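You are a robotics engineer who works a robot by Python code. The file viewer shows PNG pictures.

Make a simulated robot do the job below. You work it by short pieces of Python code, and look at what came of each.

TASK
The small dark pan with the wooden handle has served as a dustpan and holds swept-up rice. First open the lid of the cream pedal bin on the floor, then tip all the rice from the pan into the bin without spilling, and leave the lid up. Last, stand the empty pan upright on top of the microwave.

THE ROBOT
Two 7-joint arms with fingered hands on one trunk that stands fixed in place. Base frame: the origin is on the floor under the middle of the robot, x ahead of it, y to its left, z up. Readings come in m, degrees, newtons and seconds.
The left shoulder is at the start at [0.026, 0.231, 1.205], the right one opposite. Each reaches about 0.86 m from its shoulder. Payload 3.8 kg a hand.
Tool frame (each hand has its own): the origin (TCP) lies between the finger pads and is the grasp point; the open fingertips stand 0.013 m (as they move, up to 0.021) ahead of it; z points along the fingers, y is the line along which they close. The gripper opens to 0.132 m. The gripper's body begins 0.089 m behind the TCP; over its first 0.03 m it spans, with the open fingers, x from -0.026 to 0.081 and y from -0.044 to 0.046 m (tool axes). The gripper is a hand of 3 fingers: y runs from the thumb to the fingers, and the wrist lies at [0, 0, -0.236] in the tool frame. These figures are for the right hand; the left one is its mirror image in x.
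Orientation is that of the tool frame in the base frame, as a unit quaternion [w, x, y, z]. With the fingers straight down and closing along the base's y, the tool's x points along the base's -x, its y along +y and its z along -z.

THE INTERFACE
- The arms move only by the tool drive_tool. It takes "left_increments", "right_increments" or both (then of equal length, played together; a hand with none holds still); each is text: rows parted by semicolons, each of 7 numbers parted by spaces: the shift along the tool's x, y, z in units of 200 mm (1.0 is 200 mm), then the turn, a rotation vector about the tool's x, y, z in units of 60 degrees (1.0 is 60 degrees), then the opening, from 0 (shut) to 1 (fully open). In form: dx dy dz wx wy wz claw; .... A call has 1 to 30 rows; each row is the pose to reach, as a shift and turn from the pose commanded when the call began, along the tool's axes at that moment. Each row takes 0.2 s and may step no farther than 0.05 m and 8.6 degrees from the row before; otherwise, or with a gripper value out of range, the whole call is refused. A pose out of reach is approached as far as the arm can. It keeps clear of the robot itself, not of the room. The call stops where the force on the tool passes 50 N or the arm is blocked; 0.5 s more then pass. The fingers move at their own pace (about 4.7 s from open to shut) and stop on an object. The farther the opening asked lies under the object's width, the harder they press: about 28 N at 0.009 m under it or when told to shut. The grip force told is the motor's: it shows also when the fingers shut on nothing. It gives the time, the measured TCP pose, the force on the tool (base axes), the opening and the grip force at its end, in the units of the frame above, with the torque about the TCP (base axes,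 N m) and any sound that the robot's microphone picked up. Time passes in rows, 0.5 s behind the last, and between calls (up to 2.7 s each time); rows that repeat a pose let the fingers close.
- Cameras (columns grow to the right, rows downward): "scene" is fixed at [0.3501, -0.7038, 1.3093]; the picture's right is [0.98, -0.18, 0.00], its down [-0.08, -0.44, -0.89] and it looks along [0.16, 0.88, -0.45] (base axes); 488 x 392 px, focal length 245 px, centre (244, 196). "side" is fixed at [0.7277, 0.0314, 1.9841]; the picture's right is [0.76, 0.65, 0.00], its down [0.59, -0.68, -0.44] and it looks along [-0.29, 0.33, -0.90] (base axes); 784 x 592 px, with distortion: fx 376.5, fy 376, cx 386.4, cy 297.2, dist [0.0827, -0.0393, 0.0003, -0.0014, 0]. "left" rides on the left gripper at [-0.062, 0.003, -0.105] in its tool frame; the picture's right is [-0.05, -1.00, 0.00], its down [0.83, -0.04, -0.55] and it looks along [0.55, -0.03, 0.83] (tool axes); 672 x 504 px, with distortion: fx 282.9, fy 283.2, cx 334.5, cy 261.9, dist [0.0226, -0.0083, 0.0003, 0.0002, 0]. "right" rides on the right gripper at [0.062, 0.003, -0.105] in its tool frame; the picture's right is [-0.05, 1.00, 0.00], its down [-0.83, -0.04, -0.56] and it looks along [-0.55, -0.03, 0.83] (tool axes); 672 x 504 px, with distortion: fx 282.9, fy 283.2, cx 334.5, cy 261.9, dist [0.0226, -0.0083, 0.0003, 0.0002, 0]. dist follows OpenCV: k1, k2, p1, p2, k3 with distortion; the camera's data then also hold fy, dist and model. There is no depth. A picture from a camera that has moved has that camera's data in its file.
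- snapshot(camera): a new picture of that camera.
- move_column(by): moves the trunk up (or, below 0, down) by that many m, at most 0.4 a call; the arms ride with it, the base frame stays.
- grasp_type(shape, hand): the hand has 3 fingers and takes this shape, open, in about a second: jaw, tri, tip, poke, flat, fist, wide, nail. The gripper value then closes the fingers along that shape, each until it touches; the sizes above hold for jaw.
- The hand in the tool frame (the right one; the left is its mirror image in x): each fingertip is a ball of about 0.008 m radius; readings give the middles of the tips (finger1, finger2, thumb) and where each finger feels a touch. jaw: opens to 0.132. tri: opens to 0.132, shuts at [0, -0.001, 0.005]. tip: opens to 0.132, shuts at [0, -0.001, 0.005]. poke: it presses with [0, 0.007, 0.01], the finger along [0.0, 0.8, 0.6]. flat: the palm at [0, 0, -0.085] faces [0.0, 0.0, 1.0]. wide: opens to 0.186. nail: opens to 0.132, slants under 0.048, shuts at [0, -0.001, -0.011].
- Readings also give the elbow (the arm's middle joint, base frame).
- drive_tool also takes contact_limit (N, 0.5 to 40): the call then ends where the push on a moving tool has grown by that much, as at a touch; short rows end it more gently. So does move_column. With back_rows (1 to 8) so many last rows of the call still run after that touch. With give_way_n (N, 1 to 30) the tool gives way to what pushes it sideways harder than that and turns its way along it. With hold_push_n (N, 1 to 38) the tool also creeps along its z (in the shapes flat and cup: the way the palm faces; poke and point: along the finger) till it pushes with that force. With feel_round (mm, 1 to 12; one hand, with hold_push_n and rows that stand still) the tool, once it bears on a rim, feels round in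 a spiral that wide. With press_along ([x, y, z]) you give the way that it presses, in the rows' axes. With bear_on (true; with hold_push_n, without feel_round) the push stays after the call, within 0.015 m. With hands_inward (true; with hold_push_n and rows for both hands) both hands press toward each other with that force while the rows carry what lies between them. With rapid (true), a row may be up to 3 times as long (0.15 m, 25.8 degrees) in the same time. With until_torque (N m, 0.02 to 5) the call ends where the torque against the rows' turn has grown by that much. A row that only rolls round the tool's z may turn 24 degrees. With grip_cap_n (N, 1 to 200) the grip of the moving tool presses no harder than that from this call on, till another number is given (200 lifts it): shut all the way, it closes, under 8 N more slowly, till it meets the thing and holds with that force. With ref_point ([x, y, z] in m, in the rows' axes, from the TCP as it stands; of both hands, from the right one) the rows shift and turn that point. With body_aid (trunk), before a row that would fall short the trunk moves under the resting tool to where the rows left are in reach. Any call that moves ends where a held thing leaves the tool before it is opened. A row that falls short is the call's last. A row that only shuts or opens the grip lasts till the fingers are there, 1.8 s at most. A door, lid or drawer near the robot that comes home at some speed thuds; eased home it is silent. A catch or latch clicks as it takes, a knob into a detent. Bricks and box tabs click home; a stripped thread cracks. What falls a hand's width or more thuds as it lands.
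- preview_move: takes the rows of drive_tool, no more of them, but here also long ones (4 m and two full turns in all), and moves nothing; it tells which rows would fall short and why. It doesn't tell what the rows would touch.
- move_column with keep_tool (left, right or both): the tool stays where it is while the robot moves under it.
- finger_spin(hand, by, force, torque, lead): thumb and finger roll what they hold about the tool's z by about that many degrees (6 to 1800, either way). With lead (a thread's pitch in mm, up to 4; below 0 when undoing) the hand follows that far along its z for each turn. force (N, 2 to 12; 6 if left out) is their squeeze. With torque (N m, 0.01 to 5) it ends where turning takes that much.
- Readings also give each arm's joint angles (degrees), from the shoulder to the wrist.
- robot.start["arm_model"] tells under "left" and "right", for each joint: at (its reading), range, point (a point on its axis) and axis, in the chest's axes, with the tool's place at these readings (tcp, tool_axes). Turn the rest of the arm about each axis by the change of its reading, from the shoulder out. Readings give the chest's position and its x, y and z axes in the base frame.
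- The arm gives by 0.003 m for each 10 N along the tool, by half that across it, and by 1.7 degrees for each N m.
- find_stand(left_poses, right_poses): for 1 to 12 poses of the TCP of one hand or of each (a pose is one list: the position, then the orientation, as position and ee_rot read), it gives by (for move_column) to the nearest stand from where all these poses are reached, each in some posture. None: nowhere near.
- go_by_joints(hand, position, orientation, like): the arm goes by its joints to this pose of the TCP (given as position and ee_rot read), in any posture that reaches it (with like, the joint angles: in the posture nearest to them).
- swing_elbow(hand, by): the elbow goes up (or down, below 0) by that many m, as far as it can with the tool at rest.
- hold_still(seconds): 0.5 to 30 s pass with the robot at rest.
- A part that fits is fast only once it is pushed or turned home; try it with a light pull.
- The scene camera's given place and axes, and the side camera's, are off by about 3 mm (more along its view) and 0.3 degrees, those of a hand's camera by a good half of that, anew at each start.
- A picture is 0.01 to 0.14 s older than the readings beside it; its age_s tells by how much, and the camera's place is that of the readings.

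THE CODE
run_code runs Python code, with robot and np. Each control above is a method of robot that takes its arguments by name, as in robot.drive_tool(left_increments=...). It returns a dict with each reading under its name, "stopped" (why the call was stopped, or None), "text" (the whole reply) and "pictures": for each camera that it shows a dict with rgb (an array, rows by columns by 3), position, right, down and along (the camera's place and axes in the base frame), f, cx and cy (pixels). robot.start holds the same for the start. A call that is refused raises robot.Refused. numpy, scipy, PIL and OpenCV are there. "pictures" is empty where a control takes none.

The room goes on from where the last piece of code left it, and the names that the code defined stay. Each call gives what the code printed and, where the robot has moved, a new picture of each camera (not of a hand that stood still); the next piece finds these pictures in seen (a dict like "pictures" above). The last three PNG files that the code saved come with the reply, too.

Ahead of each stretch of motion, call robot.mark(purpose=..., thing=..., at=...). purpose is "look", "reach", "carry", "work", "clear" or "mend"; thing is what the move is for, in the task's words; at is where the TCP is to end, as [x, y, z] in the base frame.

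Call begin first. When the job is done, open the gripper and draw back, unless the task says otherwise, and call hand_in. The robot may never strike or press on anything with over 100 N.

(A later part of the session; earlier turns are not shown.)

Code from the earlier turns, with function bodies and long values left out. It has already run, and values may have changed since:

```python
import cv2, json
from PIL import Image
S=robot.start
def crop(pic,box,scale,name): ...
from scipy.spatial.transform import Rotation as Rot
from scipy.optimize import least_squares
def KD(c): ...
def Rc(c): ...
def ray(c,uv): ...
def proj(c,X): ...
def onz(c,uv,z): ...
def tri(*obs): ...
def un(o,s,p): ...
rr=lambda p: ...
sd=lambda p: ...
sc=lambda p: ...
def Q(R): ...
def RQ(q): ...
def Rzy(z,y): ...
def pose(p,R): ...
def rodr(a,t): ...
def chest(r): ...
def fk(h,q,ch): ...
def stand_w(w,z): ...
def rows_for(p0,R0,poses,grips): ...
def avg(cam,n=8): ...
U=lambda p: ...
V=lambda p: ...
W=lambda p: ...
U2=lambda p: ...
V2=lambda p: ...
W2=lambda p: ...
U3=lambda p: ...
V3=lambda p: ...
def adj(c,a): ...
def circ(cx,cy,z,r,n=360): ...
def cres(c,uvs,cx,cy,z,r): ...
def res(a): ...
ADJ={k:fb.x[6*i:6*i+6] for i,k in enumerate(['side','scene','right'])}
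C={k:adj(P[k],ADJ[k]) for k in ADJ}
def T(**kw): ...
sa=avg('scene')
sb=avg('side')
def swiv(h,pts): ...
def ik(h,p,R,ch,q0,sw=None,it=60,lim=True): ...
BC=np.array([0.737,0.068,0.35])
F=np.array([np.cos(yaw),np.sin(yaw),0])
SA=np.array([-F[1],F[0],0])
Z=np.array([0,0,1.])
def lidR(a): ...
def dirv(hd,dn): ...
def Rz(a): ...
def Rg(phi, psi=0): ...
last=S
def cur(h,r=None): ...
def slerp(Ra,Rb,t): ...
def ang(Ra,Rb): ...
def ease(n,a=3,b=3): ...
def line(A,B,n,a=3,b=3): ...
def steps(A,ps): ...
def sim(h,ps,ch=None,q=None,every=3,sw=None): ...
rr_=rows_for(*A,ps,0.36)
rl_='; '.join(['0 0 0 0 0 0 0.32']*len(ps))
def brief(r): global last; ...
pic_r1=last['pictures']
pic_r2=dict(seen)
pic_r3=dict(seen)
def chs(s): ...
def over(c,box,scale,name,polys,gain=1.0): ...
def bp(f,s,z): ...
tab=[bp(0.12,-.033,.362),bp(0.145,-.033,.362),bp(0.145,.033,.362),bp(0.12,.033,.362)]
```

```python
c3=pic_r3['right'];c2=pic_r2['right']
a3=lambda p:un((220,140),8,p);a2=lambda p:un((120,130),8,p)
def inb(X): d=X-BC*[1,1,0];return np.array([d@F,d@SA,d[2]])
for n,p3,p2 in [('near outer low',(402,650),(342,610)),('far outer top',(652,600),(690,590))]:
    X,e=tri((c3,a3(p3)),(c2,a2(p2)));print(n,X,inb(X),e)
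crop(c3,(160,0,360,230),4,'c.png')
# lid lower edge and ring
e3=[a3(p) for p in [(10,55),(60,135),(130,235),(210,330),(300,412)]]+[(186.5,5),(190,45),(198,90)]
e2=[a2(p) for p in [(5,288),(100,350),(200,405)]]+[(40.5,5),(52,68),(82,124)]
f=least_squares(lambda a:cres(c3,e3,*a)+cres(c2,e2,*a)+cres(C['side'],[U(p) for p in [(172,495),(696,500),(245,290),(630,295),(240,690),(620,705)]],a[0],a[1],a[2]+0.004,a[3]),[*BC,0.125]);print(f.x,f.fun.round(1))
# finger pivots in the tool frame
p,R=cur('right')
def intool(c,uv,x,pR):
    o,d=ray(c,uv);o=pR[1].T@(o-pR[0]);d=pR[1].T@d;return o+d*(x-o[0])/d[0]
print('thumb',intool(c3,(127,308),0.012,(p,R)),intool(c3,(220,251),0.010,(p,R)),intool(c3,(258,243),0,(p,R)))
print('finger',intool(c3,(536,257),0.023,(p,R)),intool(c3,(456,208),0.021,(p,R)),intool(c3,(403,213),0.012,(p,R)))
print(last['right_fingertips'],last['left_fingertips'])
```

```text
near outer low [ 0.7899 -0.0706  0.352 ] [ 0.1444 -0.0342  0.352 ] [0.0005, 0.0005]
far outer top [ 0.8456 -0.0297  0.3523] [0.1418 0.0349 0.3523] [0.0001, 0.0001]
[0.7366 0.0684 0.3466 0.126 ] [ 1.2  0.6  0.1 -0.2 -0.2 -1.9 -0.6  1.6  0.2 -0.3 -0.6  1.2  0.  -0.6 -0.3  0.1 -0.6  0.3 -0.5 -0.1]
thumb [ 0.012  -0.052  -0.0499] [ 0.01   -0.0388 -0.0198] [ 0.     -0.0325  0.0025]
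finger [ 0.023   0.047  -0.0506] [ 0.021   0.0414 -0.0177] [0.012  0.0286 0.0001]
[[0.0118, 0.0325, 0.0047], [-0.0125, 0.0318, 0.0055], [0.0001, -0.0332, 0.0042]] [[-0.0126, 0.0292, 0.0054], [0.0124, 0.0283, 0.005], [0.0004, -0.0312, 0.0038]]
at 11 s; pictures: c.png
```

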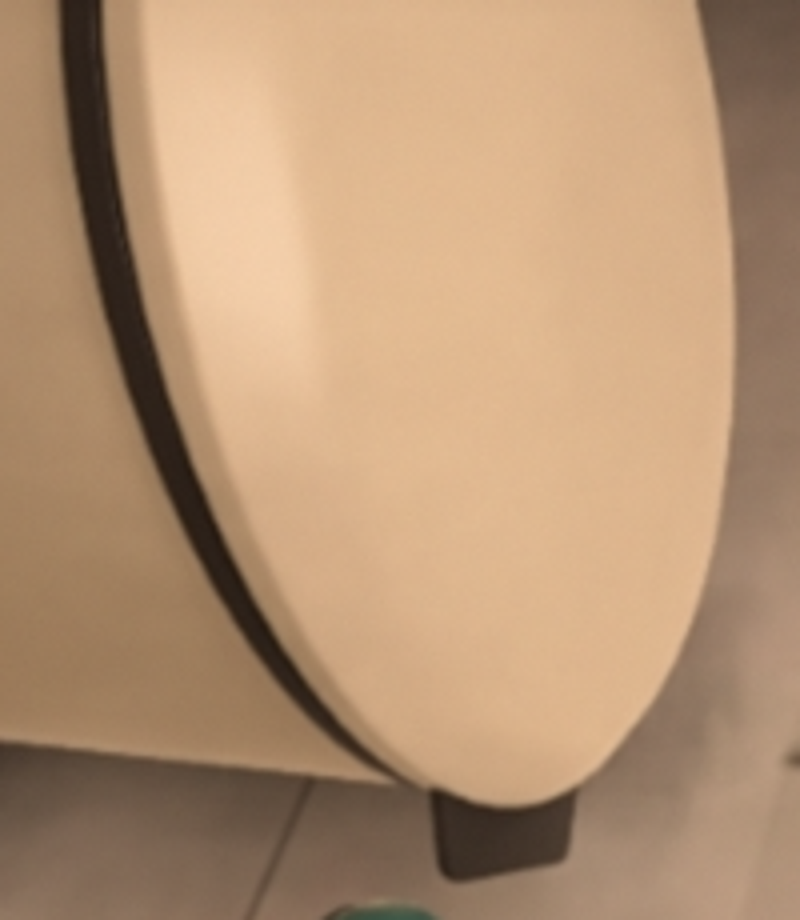

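```python
BC=np.array([0.7366,0.0684,0.347]);HG=bp(-0.123,0,0.347)
def handsph(h,w):
    sx=1 if h=='right' else -1;y=w/2+0.008;L=[]
    for x,sg in [(0,-1),(0.012,1),(-0.012,1)]:
        L+=[(x,sg*y,0.005,0.008),(x,sg*(y+0.003),-0.007,0.008),(x,sg*(y+0.007),-0.019,0.011),(x,sg*(0.5*y+0.029),-0.035,0.011),(x,sg*(0.36*y+0.04),-0.05,0.013),(x,sg*0.04,-0.075,0.014)]
    L+=[(0,0.02,-0.112,0.029),(0,-0.02,-0.112,0.029),(sx*0.066,0.003,-0.108,0.022),(0,0,-0.15,0.04),(0,0,-0.19,0.035),(0,0,-0.236,0.04)]
    return np.array(L)
def cyl_d(X,r,z0,z1):
    a=np.hypot(X[:,0],X[:,1])-r;b=np.maximum(z0-X[:,2],X[:,2]-z1)
    return np.minimum(np.maximum(a,b),0)+np.hypot(np.maximum(a,0),np.maximum(b,0))
def lid_d(X,a):
    Y=(X-HG)@lidR(a)+HG-BC*[1,1,0];return np.minimum(cyl_d(Y,0.126,0.347,0.357),cyl_d(Y,0.105,0.347,0.372))
def bin_d(X): return cyl_d(X-BC*[1,1,0],0.122,0,0.346)
def bez(pts,t):
    pts=[np.array(p,float) for p in pts]
    while len(pts)>1: pts=[a+(b-a)*t for a,b in zip(pts,pts[1:])]
    return pts[0]
TH=np.array([0,-0.0332,0.0042])
Ra=Rzy(dirv(55,22),Z);Rb=Rzy(dirv(60,3),Z)
def lidpose(a,inw=0.005):
    R=slerp(Ra,Rb,min(a/90,1));tip=bp(0.1335-inw*min(a/20,1),-0.015,0.340)
    R=lidR(a)@R;return HG+lidR(a)@(tip-HG)-R@TH,R
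A=cur('right');pe=lidpose(0)[0]-Z*0.008
ps=[(bez([A[0],pe-dirv(50,0)*0.10+Z*0.02,pe-dirv(50,0)*0.07,pe],t),slerp(A[1],Ra,t)) for t in ease(14,2,6)]
print(pe,steps(A,ps));q=sim('right',ps)
hs=handsph('right',0.048)
for p,R in ps:
    X=p+hs[:,:3]@R.T;d=np.minimum(lid_d(X,0),bin_d(X))-hs[:,3];print(inb(X[0]).round(3),d.min().round(3),d.argmin(),'cam',d[20].round(3))
lp=[lidpose(a) for a in np.arange(0,116,5)];sim('right',lp,q=q)
for a in range(0,116,15):
    p,R=lidpose(a);X=p+hs[:,:3]@R.T;d=lid_d(X,a)-hs[:,3];print(a,p.round(3),d[3:].min().round(3),d[3:].argmin()+3,'cam',d[20].round(3))
print(robot.preview_move(right_increments=rows_for(*A,ps[1::2]+lp[::2],0.36))['text'])
```

```text
[ 0.8041 -0.0434  0.3644] (np.float64(0.030230932900958105), np.float64(0.016631927466207536))
0 [ 59.  55.  -8. 107.  82. -42. -32.] 0.0 el [ 0.28 -0.46  0.5 ] wr [ 0.54 -0.32  0.56] sw 54
3 [ 66.  47. -13.  90.  86. -41. -46.] 0.0 el [ 0.32 -0.41  0.48] wr [ 0.59 -0.3   0.5 ] sw 49
6 [ 73.  40. -16.  75.  89. -41. -57.] 0.0 el [ 0.35 -0.37  0.47] wr [ 0.63 -0.27  0.47] sw 44
9 [ 80.  34. -17.  64.  89. -40. -62.] 0.0 el [ 0.38 -0.33  0.48] wr [ 0.66 -0.24  0.45] sw 40
12 [ 84.  32. -18.  58.  90. -40. -65.] 0.0 el [ 0.39 -0.31  0.49] wr [ 0.68 -0.23  0.45] sw 37
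13 [ 84.  31. -18.  57.  90. -40. -65.] 0.0 el [ 0.39 -0.31  0.49] wr [ 0.68 -0.22  0.45] sw 37
[ 0.134 -0.179  0.44 ] 0.12 0 cam 0.218
[ 0.139 -0.165  0.423] 0.103 0 cam 0.198
[ 0.144 -0.146  0.4  ] 0.082 0 cam 0.172
[ 0.148 -0.128  0.382] 0.066 0 cam 0.149
[ 0.15  -0.112  0.367] 0.054 0 cam 0.13
[ 0.15  -0.097  0.355] 0.045 0 cam 0.112
[ 0.149 -0.082  0.346] 0.036 0 cam 0.096
[ 0.147 -0.066  0.34 ] 0.028 0 cam 0.081
[ 0.144 -0.053  0.336] 0.021 0 cam 0.068
[ 0.14  -0.041  0.334] 0.016 0 cam 0.058
[ 0.138 -0.03   0.333] 0.011 0 cam 0.05
[ 0.135 -0.022  0.333] 0.007 0 cam 0.045
[ 0.134 -0.017  0.333] 0.005 0 cam 0.041
[ 0.133 -0.014  0.333] 0.004 0 cam 0.04
0 [ 84.  32. -18.  59.  89. -40. -63.] 0.0 el [ 0.39 -0.31  0.49] wr [ 0.68 -0.22  0.46] sw 38
3 [ 85.  39. -25.  78.  70. -37. -44.] 0.0 el [ 0.39 -0.34  0.5 ] wr [ 0.65 -0.2   0.53] sw 46
6 [ 87.  41. -28.  91.  50. -43. -31.] 0.0 el [ 0.4  -0.35  0.52] wr [ 0.62 -0.16  0.59] sw 48
9 [ 92.  40. -31. 100.  36. -53. -27.] 0.0 el [ 0.42 -0.33  0.53] wr [ 0.59 -0.11  0.64] sw 48
12 [ 98.  36. -38. 106.  26. -64. -27.] 0.0 el [ 0.44 -0.3   0.55] wr [ 0.55 -0.05  0.68] sw 51
15 [105.  31. -46. 108.  19. -74. -29.] 0.0 el [ 0.46 -0.26  0.57] wr [0.5  0.01 0.7 ] sw 54
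18 [112.  23. -55. 106.  13. -82. -33.] 0.0 el [ 0.47 -0.2   0.59] wr [0.46 0.07 0.7 ] sw 59
21 [118.  12. -66.  99.   5. -90. -35.] 0.0 el [ 0.46 -0.14  0.61] wr [0.4  0.15 0.68] sw 65
23 [121.   5. -73.  91.   2. -93. -37.] 0.0 el [ 0.45 -0.09  0.62] wr [0.37 0.19 0.65] sw 70
0 [ 0.804 -0.043  0.372] 0.02 3 cam 0.046
15 [ 0.792 -0.029  0.437] 0.018 3 cam 0.044
30 [ 0.773 -0.004  0.494] 0.018 3 cam 0.042
45 [0.746 0.032 0.543] 0.019 3 cam 0.041
60 [0.714 0.077 0.578] 0.02 3 cam 0.041
75 [0.677 0.129 0.597] 0.021 3 cam 0.041
90 [0.638 0.182 0.6  ] 0.022 3 cam 0.042
105 [0.602 0.236 0.584] 0.022 3 cam 0.042
every row is in reach
right fingertips at the last pose, as now bent (base frame): [[0.577, 0.273, 0.551], [0.582, 0.285, 0.572], [0.61, 0.227, 0.586]]
at 11 s; pictures: scene, side
```

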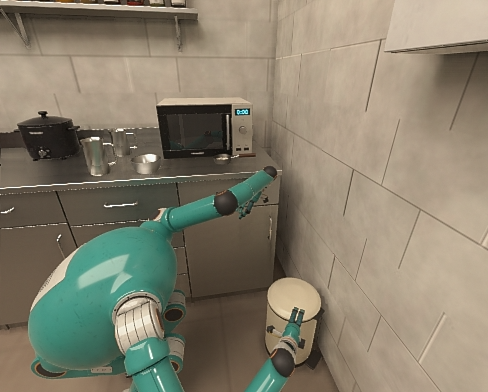

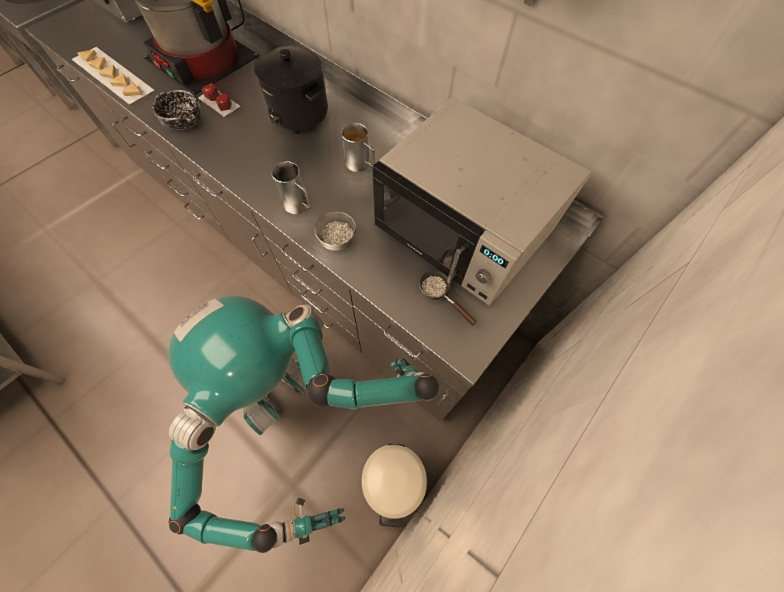

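```python
pe=pe+F*0.001
ps=[(bez([A[0],pe-dirv(50,0)*0.10+Z*0.02,pe-dirv(50,0)*0.07,pe],t),slerp(A[1],Ra,t)) for t in ease(14,2,6)]
robot.mark(purpose='reach',thing='lid of the cream pedal bin',at=pe.round(3).tolist())
brief(robot.drive_tool(right_increments=rows_for(*A,ps,0.36)))
p,R=cur('right');print(inb(p+R@TH))
```

```text
stopped: None t 14.5
left [0.5171, 0.2948, 0.7118] z [-0.58  0.01 -0.82] F [0.2, 0.6, 0.0] T [-0.01, 0.0, 0.01] w 0.0424 0.0 q [169.7, 4.7, 112.3, 79.9, 35.6, 115.1, -143.4] el [0.4306, 0.0938, 0.8819]
right [0.8038, -0.0448, 0.3644] z [ 0.53  0.76 -0.37] F [0.1, -0.2, -0.6] T [0.02, 0.02, 0.01] w 0.048 0.1 q [84.0, 31.0, -16.6, 57.7, 89.3, -40.6, -65.1] el [0.3922, -0.3035, 0.4859]
right joints allow a turn about the tool's z of [230.0, -100.0]
trunk travel left (down, up) [-0.027, 0.455]
chest position [0.1269, -0.0013, 0.7275]
chest axes [[0.6745, 0.0, -0.7383], [0.0, 1.0, 0.0], [0.7383, 0.0, 0.6745]]
[ 0.1344 -0.016   0.332 ]
at 15 s; pictures: scene, right, side
```

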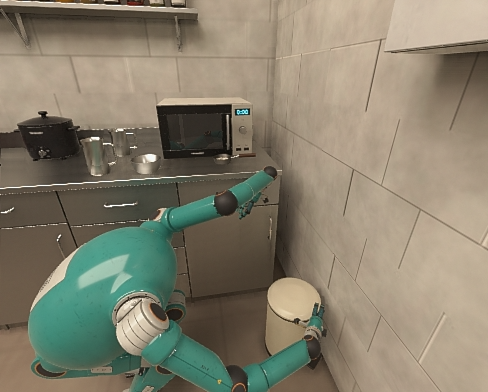

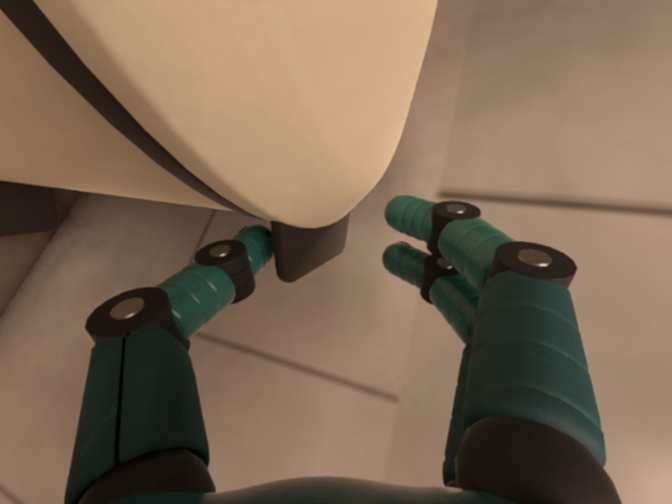

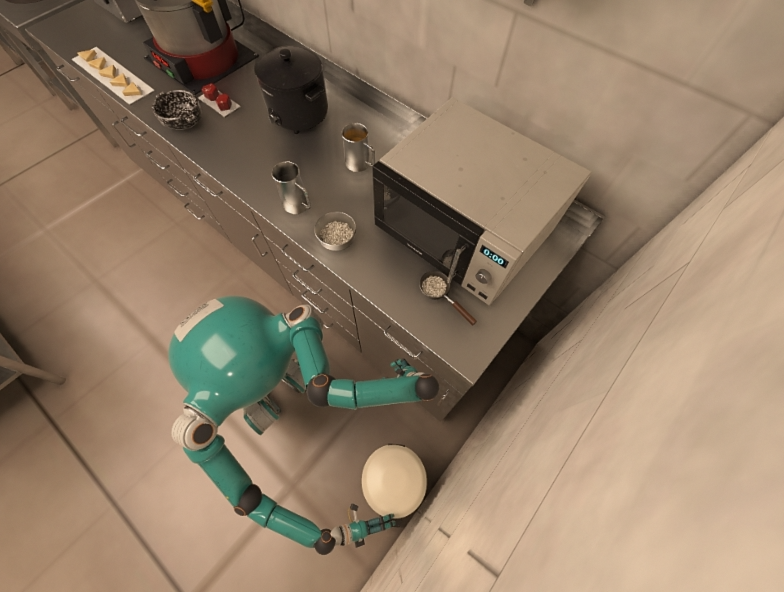

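```python
pic_r4=dict(seen);st4=last
A=cur('right')
ps=[(lidpose(0)[0]-Z*0.004,Ra)]+[lidpose(a) for a in 60*ease(22,6,3)]
print(steps(A,ps))
robot.mark(purpose='work',thing='lid of the cream pedal bin',at=lidpose(95)[0].round(3).tolist())
brief(robot.drive_tool(right_increments=rows_for(*A,ps,0.36)))
```

```text
(np.float64(0.015276359851595919), np.float64(3.2172957531600863))
stopped: None t 19.5
left [0.5171, 0.2948, 0.7118] z [-0.58  0.01 -0.82] F [-0.4, -0.7, 0.4] T [0.05, -0.03, -0.04] w 0.0424 0.1 q [169.7, 4.7, 112.3, 79.9, 35.7, 115.1, -143.4] el [0.4285, 0.0971, 0.8777]
right [0.7162, 0.079, 0.5779] z [ 0.71  0.55 -0.43] F [-0.1, -1.1, 0.2] T [-0.04, 0.0, -0.04] w 0.0482 0.1 q [97.7, 35.4, -36.7, 106.1, 26.3, -64.5, -28.5] el [0.4432, -0.3016, 0.5482]
right_touch [None, None, [0.004, -0.0255, 0.0049]]
right joints allow a turn about the tool's z of [260.0, -250.0]
trunk travel left (down, up) [-0.027, 0.455]
chest position [0.1268, -0.0013, 0.7277]
chest axes [[0.6745, 0.0, -0.7382], [0.0, 1.0, 0.0], [0.7382, 0.0, 0.6745]]
at 20 s; pictures: scene, right, side
```

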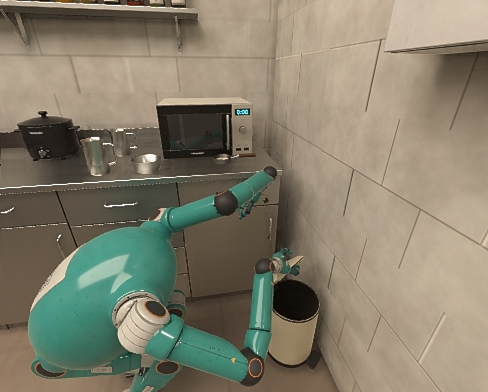

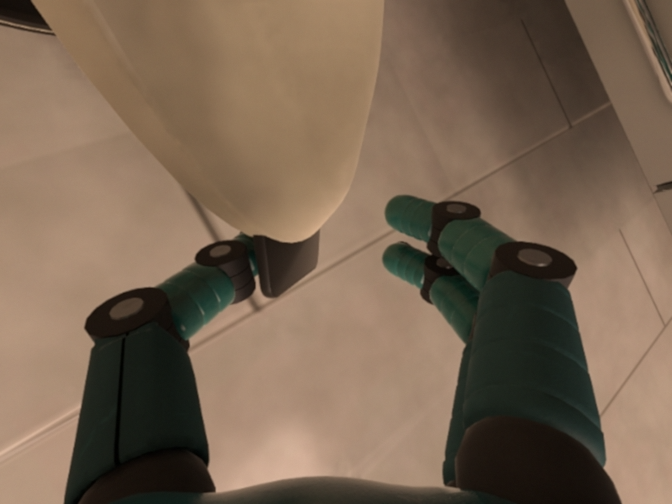

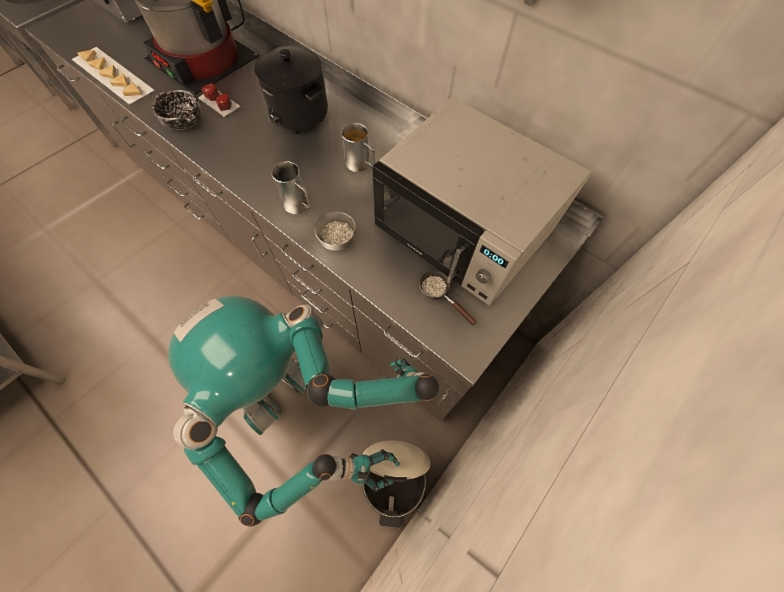

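```python
pic_r5=dict(seen);st5=last
A=cur('right')
ps=[lidpose(a) for a in np.linspace(62,96,18)]
brief(robot.drive_tool(right_increments=rows_for(*lidpose(60),ps,0.36),contact_limit=1.8))
def lidang():
    p,R=cur('right');d=p+R@TH-HG;return np.degrees(np.arctan2(d[2],d@F)-np.arctan2(-0.007,0.2515)),np.hypot(d[2],d@F)
print(lidang())
```

```text
stopped: stopped in row 18 (right hand): the force on the tool changed by as much as was asked; the commanded pose now lies on the row's line, as far along as the tool got t 26.4
left [0.5171, 0.2947, 0.7118] z [-0.58  0.01 -0.82] F [-0.2, -0.8, -0.1] T [-0.03, 0.0, -0.01] w 0.0424 0.0 q [169.7, 4.7, 112.3, 79.9, 35.7, 115.1, -143.4] el [0.4285, 0.0971, 0.8777]
right [0.6295, 0.1971, 0.5965] z [ 0.79  0.44 -0.43] F [0.4, -1.8, -0.5] T [-0.01, -0.02, 0.04] w 0.0488 0.1 q [112.9, 19.7, -56.9, 104.7, 9.4, -84.9, -35.0] el [0.4658, -0.1809, 0.5901]
right_touch [None, None, [0.0019, -0.0261, 0.0051]]
right joints allow a turn about the tool's z of [260.0, -200.0]
trunk travel left (down, up) [-0.027, 0.455]
chest position [0.1268, -0.0014, 0.7277]
chest axes [[0.6745, 0.0001, -0.7383], [0.0, 1.0, 0.0001], [0.7383, -0.0001, 0.6745]]
stopped in row 18 (right hand) the force on the tool changed by as much as was asked; the commanded pose now lies on the row's line, as far along as the tool got
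(np.float64(93.9407348607046), np.float64(0.25111311301573497))
at 26 s; pictures: scene, right, side
```

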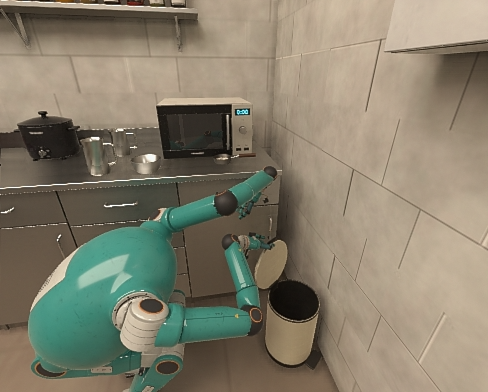

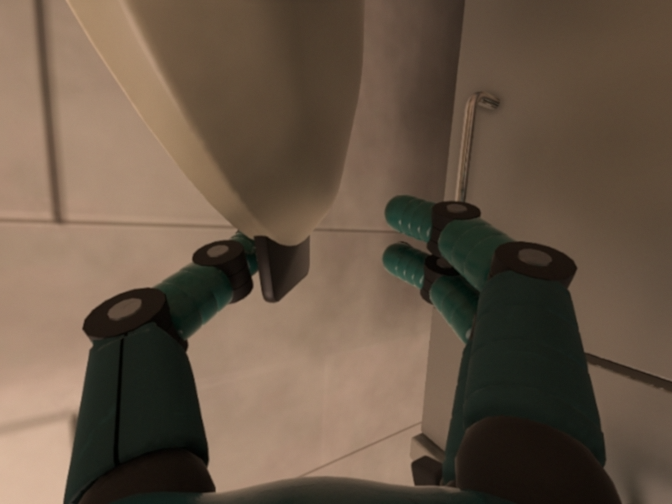

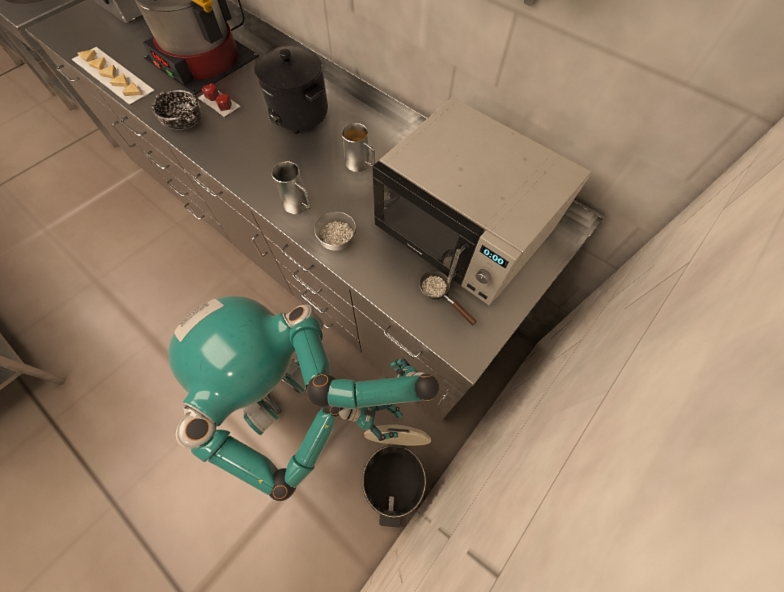

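```python
pic_r6=dict(seen);st6=last
def strip(cs,box,scale,name,gain=1.0):
    ims=[np.array(Image.fromarray(np.clip(c['rgb']*gain,0,255).astype(np.uint8)).crop(box).resize(((box[2]-box[0])*scale,(box[3]-box[1])*scale),Image.BICUBIC)) for c in cs]
    Image.fromarray(np.hstack(ims)).save(name)
strip([sa,pic_r5['scene'],pic_r6['scene']],(245,230,335,380),6,'a.png',1.4)
strip([sb,pic_r5['side'],pic_r6['side']],(350,410,440,535),6,'b.png',1.5)
```

```text
at 26 s; pictures: a.png, b.png
```

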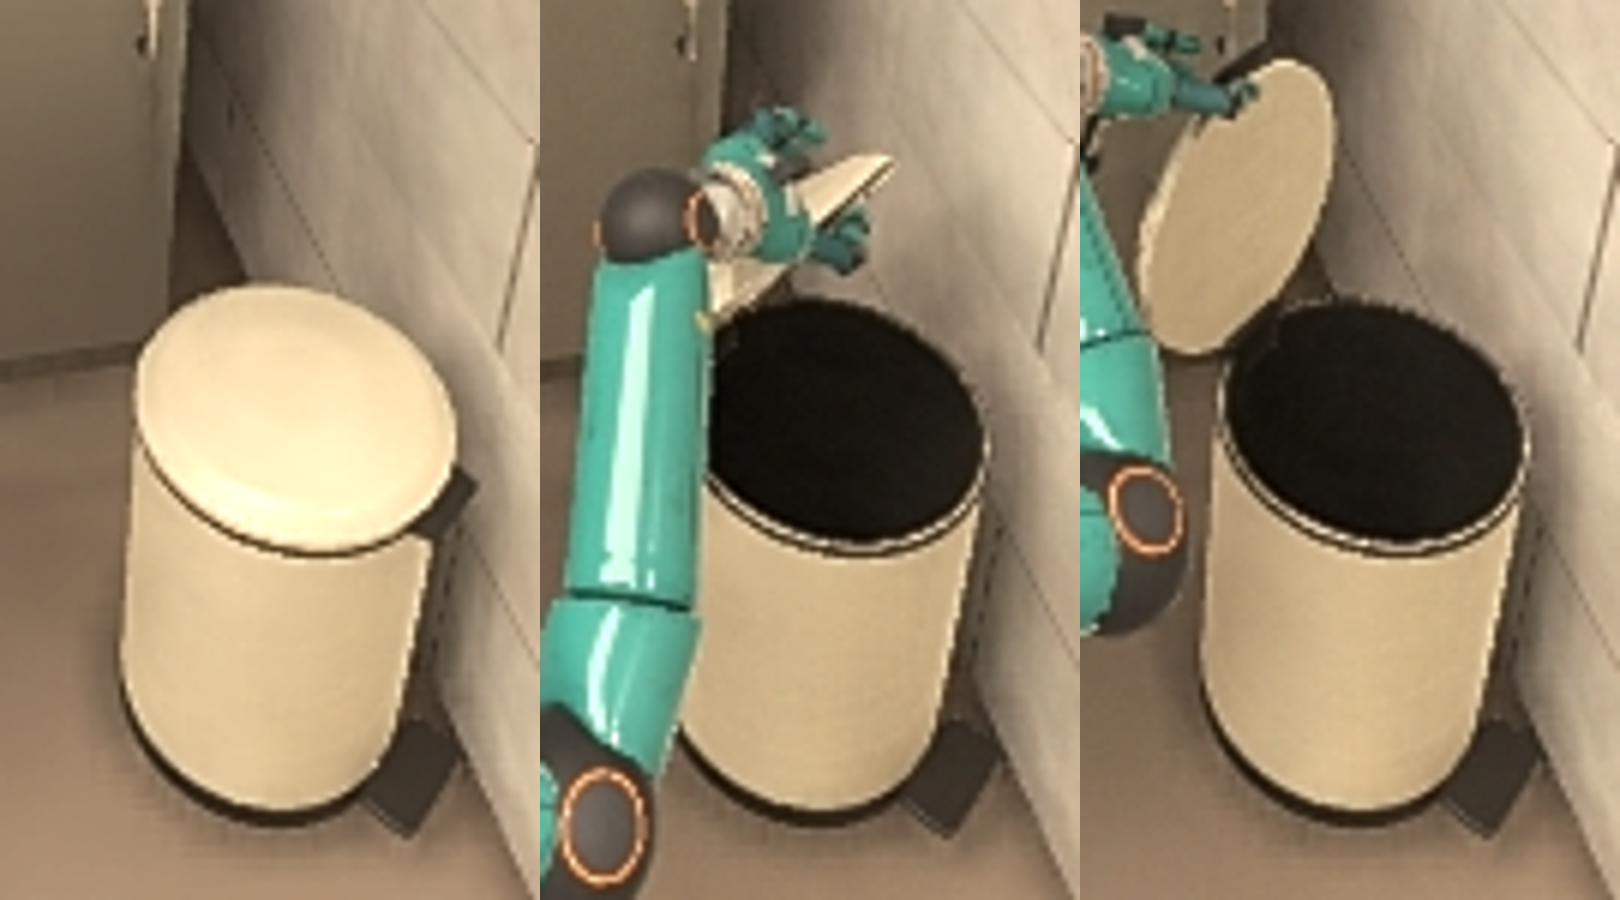

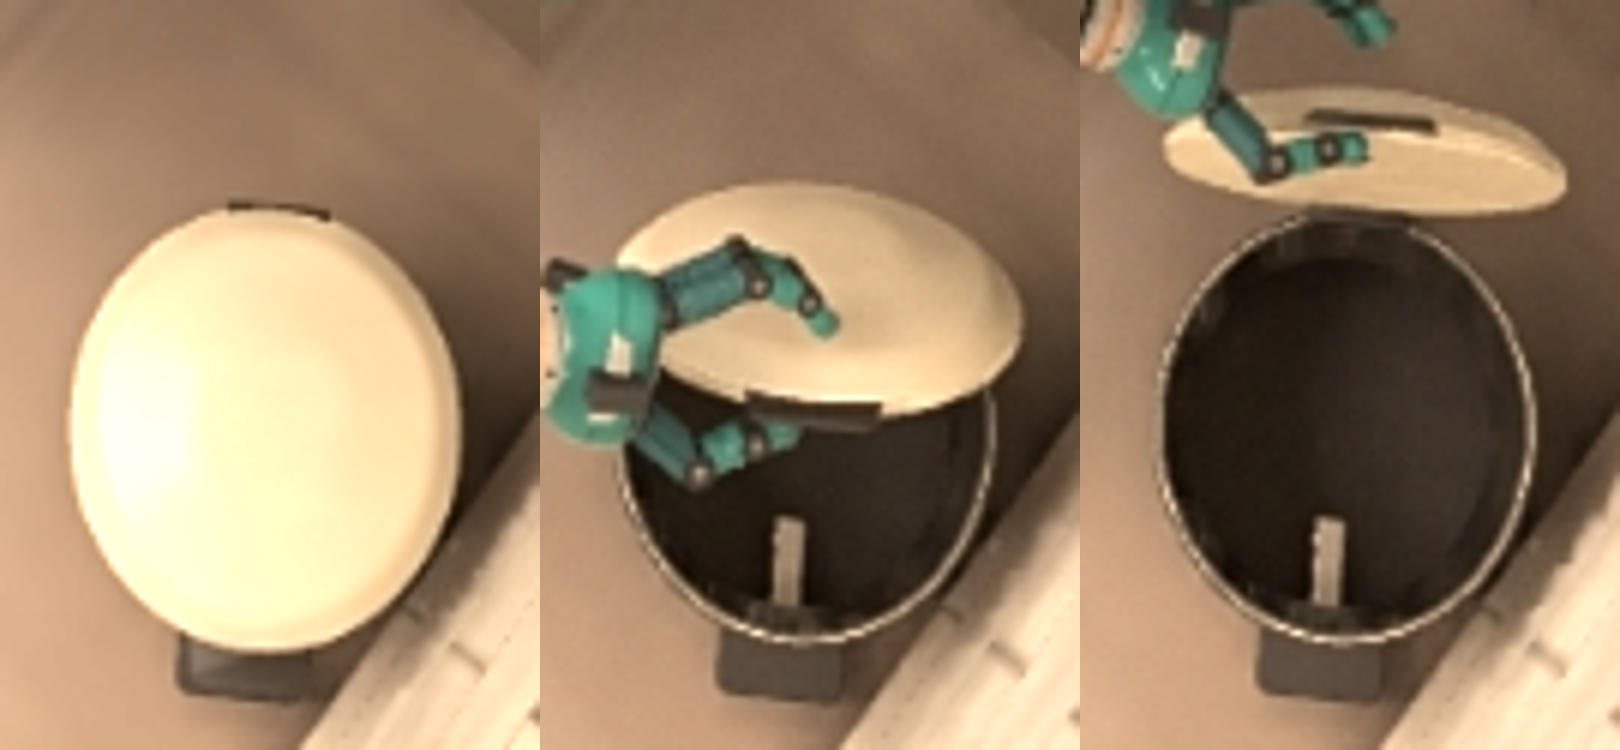

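```python
A=cur('right')
robot.mark(purpose='clear',thing='lid of the cream pedal bin',at=[0.60,-0.36,0.62])
ps=line(A,(A[0]+F*0.015+Z*0.004,A[1]),4,1,1)
brief(robot.drive_tool(right_increments=rows_for(*A,ps,0.36)))
```

```text
stopped: None t 27.8
left [0.5171, 0.2948, 0.7118] z [-0.58  0.01 -0.82] F [0.8, 0.2, 0.1] T [-0.03, 0.0, -0.02] w 0.0424 0.0 q [169.7, 4.7, 112.3, 79.9, 35.7, 115.1, -143.4] el [0.4285, 0.0971, 0.8777]
right [0.6375, 0.1858, 0.6] z [ 0.79  0.44 -0.43] F [0.3, -0.5, -0.5] T [-0.01, -0.01, -0.01] w 0.0471 0.0 q [112.5, 21.9, -55.5, 105.8, 11.1, -84.1, -36.0] el [0.4666, -0.1949, 0.5917]
right joints allow a turn about the tool's z of [260.0, -200.0]
trunk travel left (down, up) [-0.027, 0.455]
chest position [0.1268, -0.0013, 0.7277]
chest axes [[0.6745, 0.0, -0.7382], [0.0, 1.0, 0.0], [0.7382, 0.0, 0.6745]]
at 28 s; pictures: scene, right, side
```

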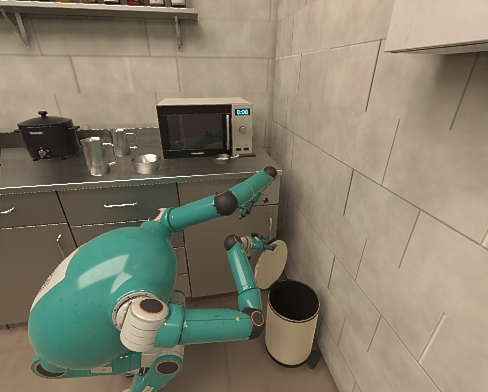

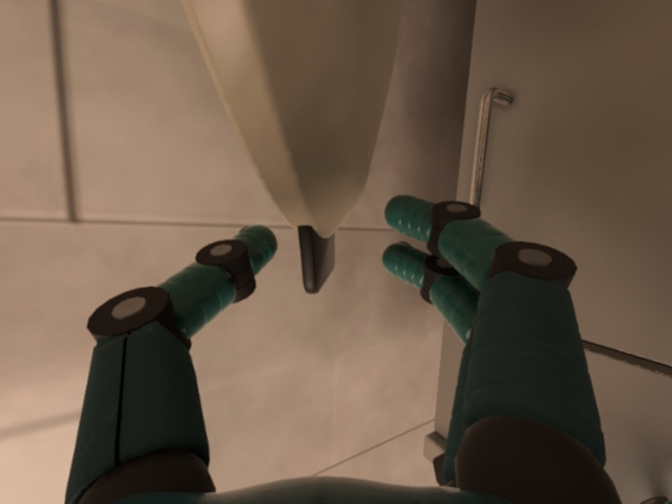

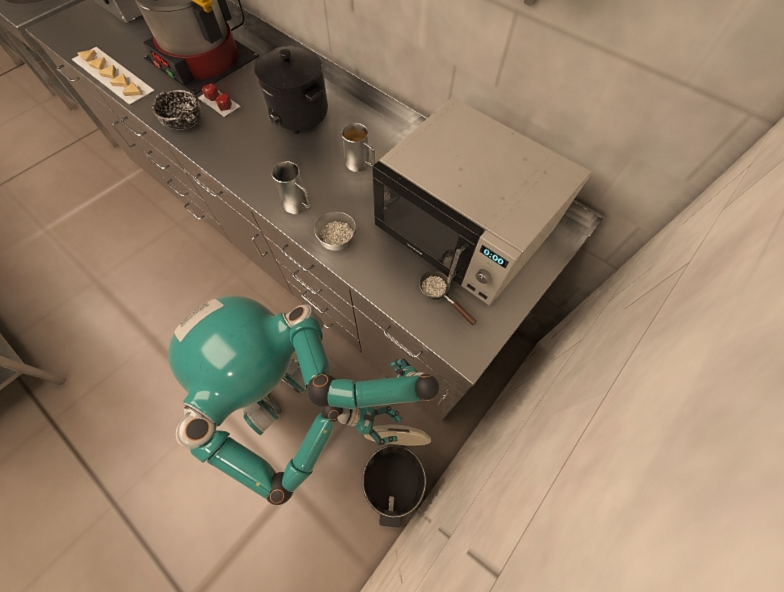

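```python
chLow=chest(last)
def lidcirc(a): return (circ(BC[0],BC[1],0.347,0.126)-HG)@lidR(a).T+HG
over(adj(seen['scene'],ADJ['scene']),(245,230,335,380),6,'a.png',[lidcirc(94),circ(*BC,0.115)],1.4)
over(adj(seen['side'],ADJ['side']),(350,410,440,535),7,'b.png',[lidcirc(94),circ(*BC,0.115)],1.4)
def box_d(X,lo,hi):
    q=np.maximum(np.array(lo)-X,X-np.array(hi));return np.linalg.norm(np.maximum(q,0),axis=1)+np.minimum(q.max(1),0)
def tube_d(X):
    Y=X-BC*[1,1,0];a=np.abs(np.hypot(Y[:,0],Y[:,1])-0.118)-0.005;b=Y[:,2]-0.347
    return np.minimum(np.maximum(a,b),0)+np.hypot(np.maximum(a,0),np.maximum(b,0))
def room(X,r):
    return dict(lid=(lid_d(X,94)-r).min(),bin=(tube_d(X)-r).min(),wall=(0.888-X[:,0]-r).min(),
      counter=np.minimum(box_d(X,(-1,0.396,0),(0.748,1.1,0.878))-r,box_d(X,(-0.3,0.368,0.2),(0.72,0.4,0.785))-r).min(),
      mw=np.min([box_d(X,(0.156,0.630,0.88),(0.644,1.0,1.166))-r,box_d(X,(0.495,0.583,0.938),(0.513,0.63,1.125))-r,box_d(X,(0.568,0.608,1.018),(0.608,0.63,1.06))-r]),
      items=np.minimum(cyl_d(X-[0.12,0.5,0],0.075,0.878,0.96)-r,cyl_d(X-[-0.08,0.5,0],0.06,0.878,1.04)-r).min())
def armsph(h,q,ch,w=0.02):
    p,R,pts,_=fk(h,q,ch);hs=handsph(h,w);X=[p+hs[:,:3]@R.T];r=[hs[:,3]]
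    for a,b,r0,r1 in [(pts[1],pts[3],0.06,0.055),(pts[3],pts[4],0.055,0.05),(pts[4],pts[5],0.05,0.042)]:
        t=np.linspace(0,1,7);X.append(a+(b-a)*t[:,None]);r.append(r0+(r1-r0)*t)
    return np.vstack(X),np.concatenate(r)
fmt=lambda d,th=0.12:{k:round(float(v),3) for k,v in d.items() if v<th}
GP=np.array([0.113,0,0.039])   # TCP in the pan frame
PANPTS=np.vstack([circ(0,0,0.03,0.05,25),circ(0,0,0,0.038,13),[[0.18,0,0.043],[0.18,0,0.052],[0.18,0,0.034]]])
def panpose(p,R,Rgp): Rp=R@Rgp.T;return p-Rp@GP,Rp
def pourpose(hd,dn,roll,rimc,Rgp):
    R=Rzy(dirv(hd,dn),Z)@Rz(-roll);Rp=R@Rgp.T
    return np.array(rimc)+Rp@(GP-[0,0,0.03]),R
for phi in [60]:
  Rgp=Rg(phi)
  for sw in [0,30,60]:
    q=np.array([90,-10,0,70,120,40,-110.])
    for hd,dn,roll,c in [(0,30,0,bp(0.0,-0.02,0.42)),(12,28,40,bp(0.01,-0.02,0.40)),(25,25,80,bp(0.02,-0.01,0.38)),(38,22,120,bp(0.03,0,0.38)),(48,18,155,bp(0.035,0.0,0.39))]:
        p,R=pourpose(hd,dn,roll,c,Rgp);q,e,pts=ik('left',p,R,chLow,q,sw=sw);o,Rp=panpose(p,R,Rgp)
        print(phi,sw,roll,'tilt',round(np.degrees(np.arccos(Rp[2,2].clip(-1,1)))),p.round(3),q.round(0),round(e,3),pts[3].round(2),fmt(room(*armsph('left',q,chLow))),fmt(room(o+PANPTS@Rp.T,0)),robot.find_stand(left_poses=[pose(p,R)])['by'] if sw==0 else '')
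```

```text
60 0 0 tilt 0 [ 0.72  -0.056  0.429] [  76.   -5.  -19.   89.  143.   69. -142.] 0.0 [0.3  0.12 0.44] {'lid': 0.109, 'bin': 0.056, 'counter': 0.071} {'lid': 0.078, 'bin': 0.07, 'wall': 0.118} 0.0
60 0 40 tilt 35 [ 0.775 -0.024  0.472] [ 87.  -7. -12.  78. 136.  72. -95.] 0.0 [0.35 0.1  0.48] {'lid': 0.09, 'bin': 0.102, 'wall': 0.091, 'counter': 0.072} {'lid': 0.093, 'bin': 0.057, 'wall': 0.081} 0.0
60 0 80 tilt 70 [0.784 0.054 0.484] [ 88.  -4.  -9.  78. 128.  76. -49.] 0.0 [0.36 0.11 0.48] {'lid': 0.064, 'wall': 0.086, 'counter': 0.072} {'bin': 0.048, 'wall': 0.07} 0.0
60 0 120 tilt 102 [0.739 0.113 0.469] [ 81.  -3. -11.  84. 118.  84.  -2.] 0.0 [0.33 0.13 0.45] {'lid': 0.041, 'bin': 0.103, 'counter': 0.072} {'lid': 0.056, 'bin': 0.042, 'wall': 0.095} 0.0
60 0 155 tilt 126 [0.683 0.116 0.43 ] [ 76.  -4. -17.  81. 108.  92.  46.] 0.0 [0.3  0.13 0.44] {'lid': 0.004, 'bin': 0.042, 'counter': 0.071} {'lid': -0.003, 'bin': 0.04, 'wall': 0.084} 0.0
60 30 0 tilt 0 [ 0.72  -0.056  0.429] [  86.   12.  -39.   89.  159.   79. -122.] 0.0 [0.37 0.19 0.46] {'lid': 0.065, 'bin': 0.056, 'counter': 0.072} {'lid': 0.078, 'bin': 0.07, 'wall': 0.118} 
60 30 40 tilt 35 [ 0.775 -0.024  0.472] [ 94.  10. -34.  78. 155.  83. -78.] 0.0 [0.4  0.17 0.5 ] {'lid': 0.04, 'bin': 0.102, 'wall': 0.091, 'counter': 0.073} {'lid': 0.093, 'bin': 0.057, 'wall': 0.081} 
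60 30 80 tilt 70 [0.784 0.054 0.484] [ 94.  13. -31.  79. 149.  89. -34.] 0.0 [0.41 0.18 0.5 ] {'lid': 0.02, 'wall': 0.086, 'counter': 0.073} {'bin': 0.048, 'wall': 0.07} 
60 30 120 tilt 102 [0.739 0.113 0.469] [ 88.  15. -33.  85. 140. 100.  12.] 0.0 [0.39 0.2  0.48] {'lid': 0.025, 'bin': 0.103, 'counter': 0.072} {'lid': 0.056, 'bin': 0.042, 'wall': 0.095} 
60 30 155 tilt 126 [0.683 0.116 0.43 ] [ 84.  12. -39.  81. 133. 110.  56.] 0.0 [0.37 0.19 0.46] {'lid': 0.004, 'bin': 0.042, 'counter': 0.072} {'lid': -0.003, 'bin': 0.04, 'wall': 0.084} 
60 60 0 tilt 0 [ 0.72  -0.056  0.429] [ 100.   26.  -62.   91.  164.   85. -100.] 0.079 [0.44 0.23 0.53] {'lid': 0.028, 'bin': 0.087, 'counter': 0.074} {'lid': 0.078, 'bin': 0.07, 'wall': 0.118} 
60 60 40 tilt 35 [ 0.775 -0.024  0.472] [107.  23. -58.  80. 164.  89. -59.] 0.08 [0.46 0.21 0.56] {'lid': 0.013, 'wall': 0.084, 'counter': 0.074} {'lid': 0.093, 'bin': 0.057, 'wall': 0.081} 
60 60 80 tilt 70 [0.784 0.054 0.484] [106.  26. -56.  80. 164.  97. -15.] 0.054 [0.46 0.23 0.56] {'lid': -0.0, 'wall': 0.077, 'counter': 0.074} {'bin': 0.048, 'wall': 0.07} 
60 60 120 tilt 102 [0.739 0.113 0.469] [101.  29. -57.  85. 164. 110.  31.] 0.019 [0.44 0.25 0.54] {'lid': 0.001, 'bin': 0.111, 'counter': 0.063} {'lid': 0.056, 'bin': 0.042, 'wall': 0.095} 
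60 60 155 tilt 126 [0.683 0.116 0.43 ] [ 98.  24. -63.  82. 163. 115.  76.] 0.039 [0.43 0.23 0.52] {'lid': 0.016, 'bin': 0.043, 'counter': 0.073} {'lid': -0.003, 'bin': 0.04, 'wall': 0.084}
at 28 s; pictures: scene, side, a.png, b.png
```

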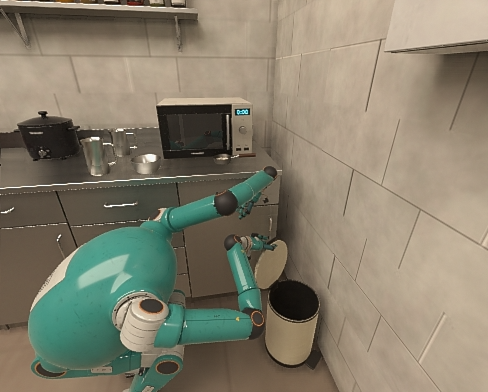

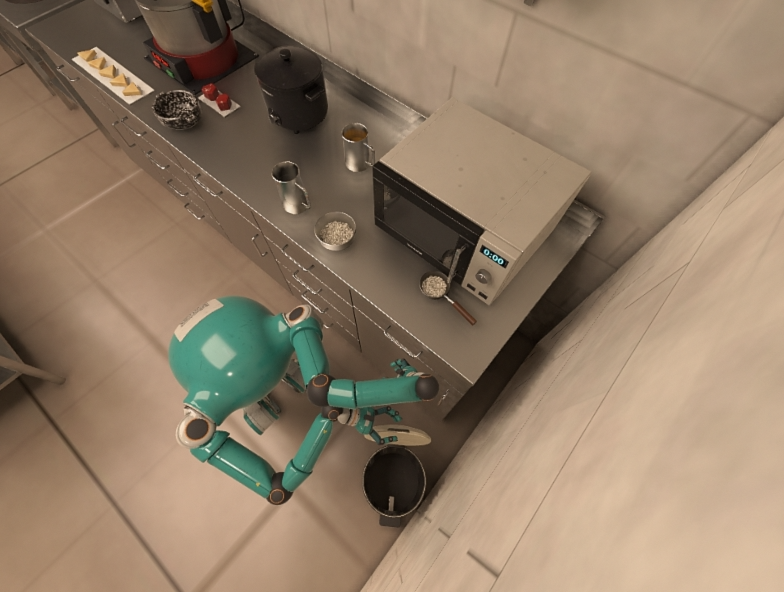

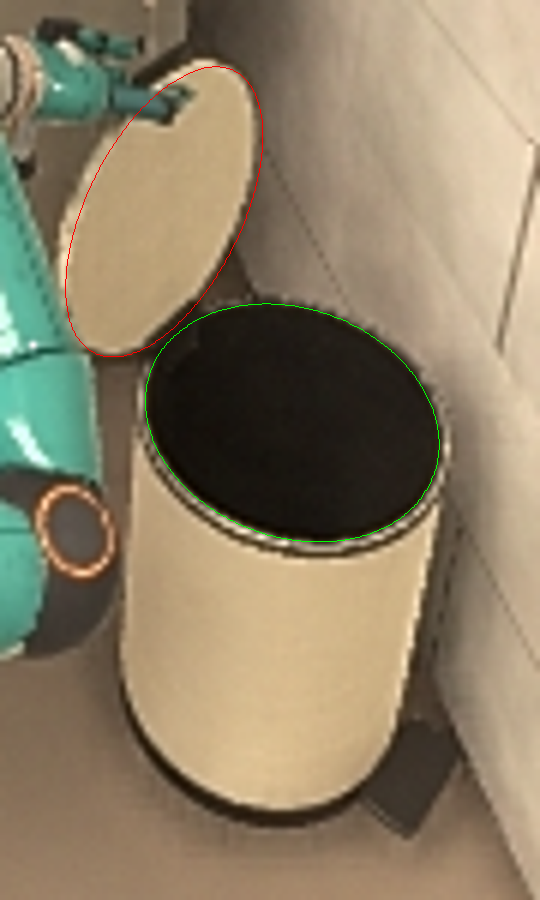

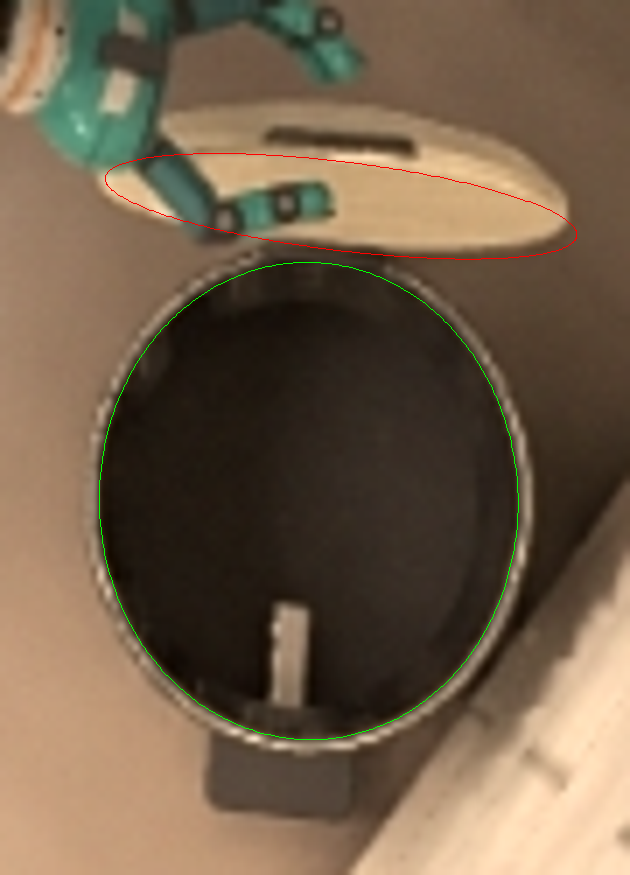

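```python
from scipy.interpolate import PchipInterpolator, CubicSpline
from scipy.spatial.transform import RotationSpline
def spline(keys,n,a=3,b=3,ts=None):
    if ts is None:
        ts=np.cumsum([0]+[max(np.linalg.norm(np.array(x[0])-y[0])/0.05,ang(x[1],y[1])/8.6) for x,y in zip(keys,keys[1:])])
    ts=np.array(ts,float)/ts[-1]
    Pf=CubicSpline(ts,np.array([k[0] for k in keys]),bc_type='natural');Rf=RotationSpline(ts,Rot.from_matrix([k[1] for k in keys]))
    return [(Pf(t),Rf(min(t,1)).as_matrix()) for t in ease(n,a,b)]
def simc(h,ps,ch=None,q=None,every=1,w=0.02,sw=None,Rgp=None,th=0.1):
    ch=ch or chest(last);q=np.array(last[h+'_joint angles'] if q is None else q)
    for i,(p,R) in enumerate(ps):
        q,e,pts=ik(h,p,R,ch,q,sw=sw)
        if i%every==0 or i==len(ps)-1:
            ex=''
            if Rgp is not None:
                o,Rp=panpose(p,R,Rgp);ex=('tilt',round(np.degrees(np.arccos(Rp[2,2].clip(-1,1)))),fmt(room(o+PANPTS@Rp.T,0),th))
            print(i,p.round(3),q.round(0),round(e,3),'el',pts[3].round(2),'sw',round(swiv(h,pts)),fmt(room(*armsph(h,q,ch,w)),th),*ex)
    return q
A=cur('right')
K1=(A[0]+Z*0.035-SA*0.025+F*0.004,rodr(F,np.radians(10))@A[1])
K2=(A[0]+Z*0.042-SA*0.04+F*0.06,rodr(F,np.radians(11))@A[1]@Rz(8))
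B=(np.array([0.66,-0.36,0.60]),Rzy(dirv(12,22),Z))
print(K1[1][:,2])
ps=spline([A,K1,K2,B],22,3,3,ts=[0,2.2,4.4,19]);print(steps(A,ps));simc('right',ps,w=0.048)
rr_=rows_for(*A,ps,0.36);print(robot.preview_move(right_increments=rr_)['text'])
```

```text
[ 0.8383  0.4736 -0.27  ]
(np.float64(0.03422356907034385), np.float64(6.982894828716751))
0 [0.634 0.185 0.605] [112.  22. -56. 107.  10. -84. -35.] 0.0 el [ 0.47 -0.2   0.59] sw 59 {'lid': 0.014}
1 [0.628 0.183 0.614] [112.  22. -56. 109.   7. -85. -35.] 0.0 el [ 0.47 -0.2   0.59] sw 59 {'lid': 0.019}
2 [0.621 0.177 0.626] [111.  23. -57. 112.   4. -85. -33.] 0.0 el [ 0.47 -0.21  0.59] sw 60 {'lid': 0.031}
3 [0.62  0.163 0.638] [110.  26. -56. 116.   1. -84. -32.] 0.0 el [ 0.47 -0.22  0.58] sw 60 {'lid': 0.033}
4 [0.628 0.139 0.642] [108.  29. -54. 119.   2. -82. -30.] 0.0 el [ 0.46 -0.24  0.58] sw 59 {'lid': 0.032}
5 [0.639 0.111 0.642] [105.  33. -50. 121.   5. -81. -29.] 0.0 el [ 0.46 -0.27  0.57] sw 57 {'lid': 0.039}
6 [0.65  0.081 0.641] [102.  37. -46. 123.   7. -79. -26.] 0.0 el [ 0.45 -0.29  0.56] sw 56 {'lid': 0.06}
7 [0.658 0.05  0.64 ] [ 99.  40. -42. 125.   9. -77. -24.] 0.0 el [ 0.44 -0.32  0.56] sw 55 {'lid': 0.086}
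8 [0.665 0.019 0.639] [ 95.  43. -37. 127.  11. -75. -21.] 0.0 el [ 0.43 -0.34  0.55] sw 54 {}
9 [ 0.67  -0.012  0.637] [ 91.  46. -33. 129.  13. -74. -17.] 0.0 el [ 0.42 -0.36  0.54] sw 53 {}
10 [ 0.673 -0.044  0.634] [ 87.  48. -28. 130.  15. -72. -13.] 0.0 el [ 0.4  -0.38  0.54] sw 52 {}
11 [ 0.676 -0.076  0.632] [ 82.  51. -22. 131.  17. -71. -10.] 0.0 el [ 0.38 -0.4   0.53] sw 51 {}
12 [ 0.677 -0.109  0.629] [ 77.  52. -17. 132.  20. -70.  -6.] 0.0 el [ 0.36 -0.42  0.53] sw 50 {}
13 [ 0.677 -0.141  0.625] [ 72.  54. -11. 133.  22. -68.  -2.] 0.0 el [ 0.34 -0.44  0.52] sw 49 {}
14 [ 0.676 -0.175  0.622] [ 67.  55.  -5. 133.  25. -67.   2.] 0.0 el [ 0.32 -0.45  0.52] sw 49 {}
15 [ 0.674 -0.208  0.618] [ 63.  56.   2. 133.  29. -66.   5.] 0.0 el [ 0.3  -0.46  0.51] sw 48 {}
16 [ 0.671 -0.242  0.614] [ 58.  56.   8. 133.  32. -65.   7.] 0.0 el [ 0.28 -0.47  0.51] sw 47 {}
17 [ 0.669 -0.275  0.61 ] [ 54.  56.  15. 132.  37. -65.   9.] 0.0 el [ 0.26 -0.47  0.51] sw 46 {}
18 [ 0.665 -0.309  0.606] [ 50.  55.  21. 130.  41. -64.  11.] 0.0 el [ 0.24 -0.48  0.51] sw 45 {}
19 [ 0.663 -0.335  0.603] [ 48.  55.  25. 128.  45. -64.  12.] 0.0 el [ 0.23 -0.48  0.5 ] sw 44 {}
20 [ 0.661 -0.352  0.601] [ 47.  55.  28. 127.  48. -64.  12.] 0.0 el [ 0.23 -0.48  0.5 ] sw 43 {}
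21 [ 0.66 -0.36  0.6 ] [ 46.  54.  29. 126.  49. -64.  12.] 0.0 el [ 0.22 -0.49  0.5 ] sw 43 {}
every row is in reach
right fingertips at the last pose, as now bent (base frame): [[0.675, -0.346, 0.629], [0.68, -0.369, 0.629], [0.653, -0.363, 0.57]]
at 28 s; pictures: scene, side
```

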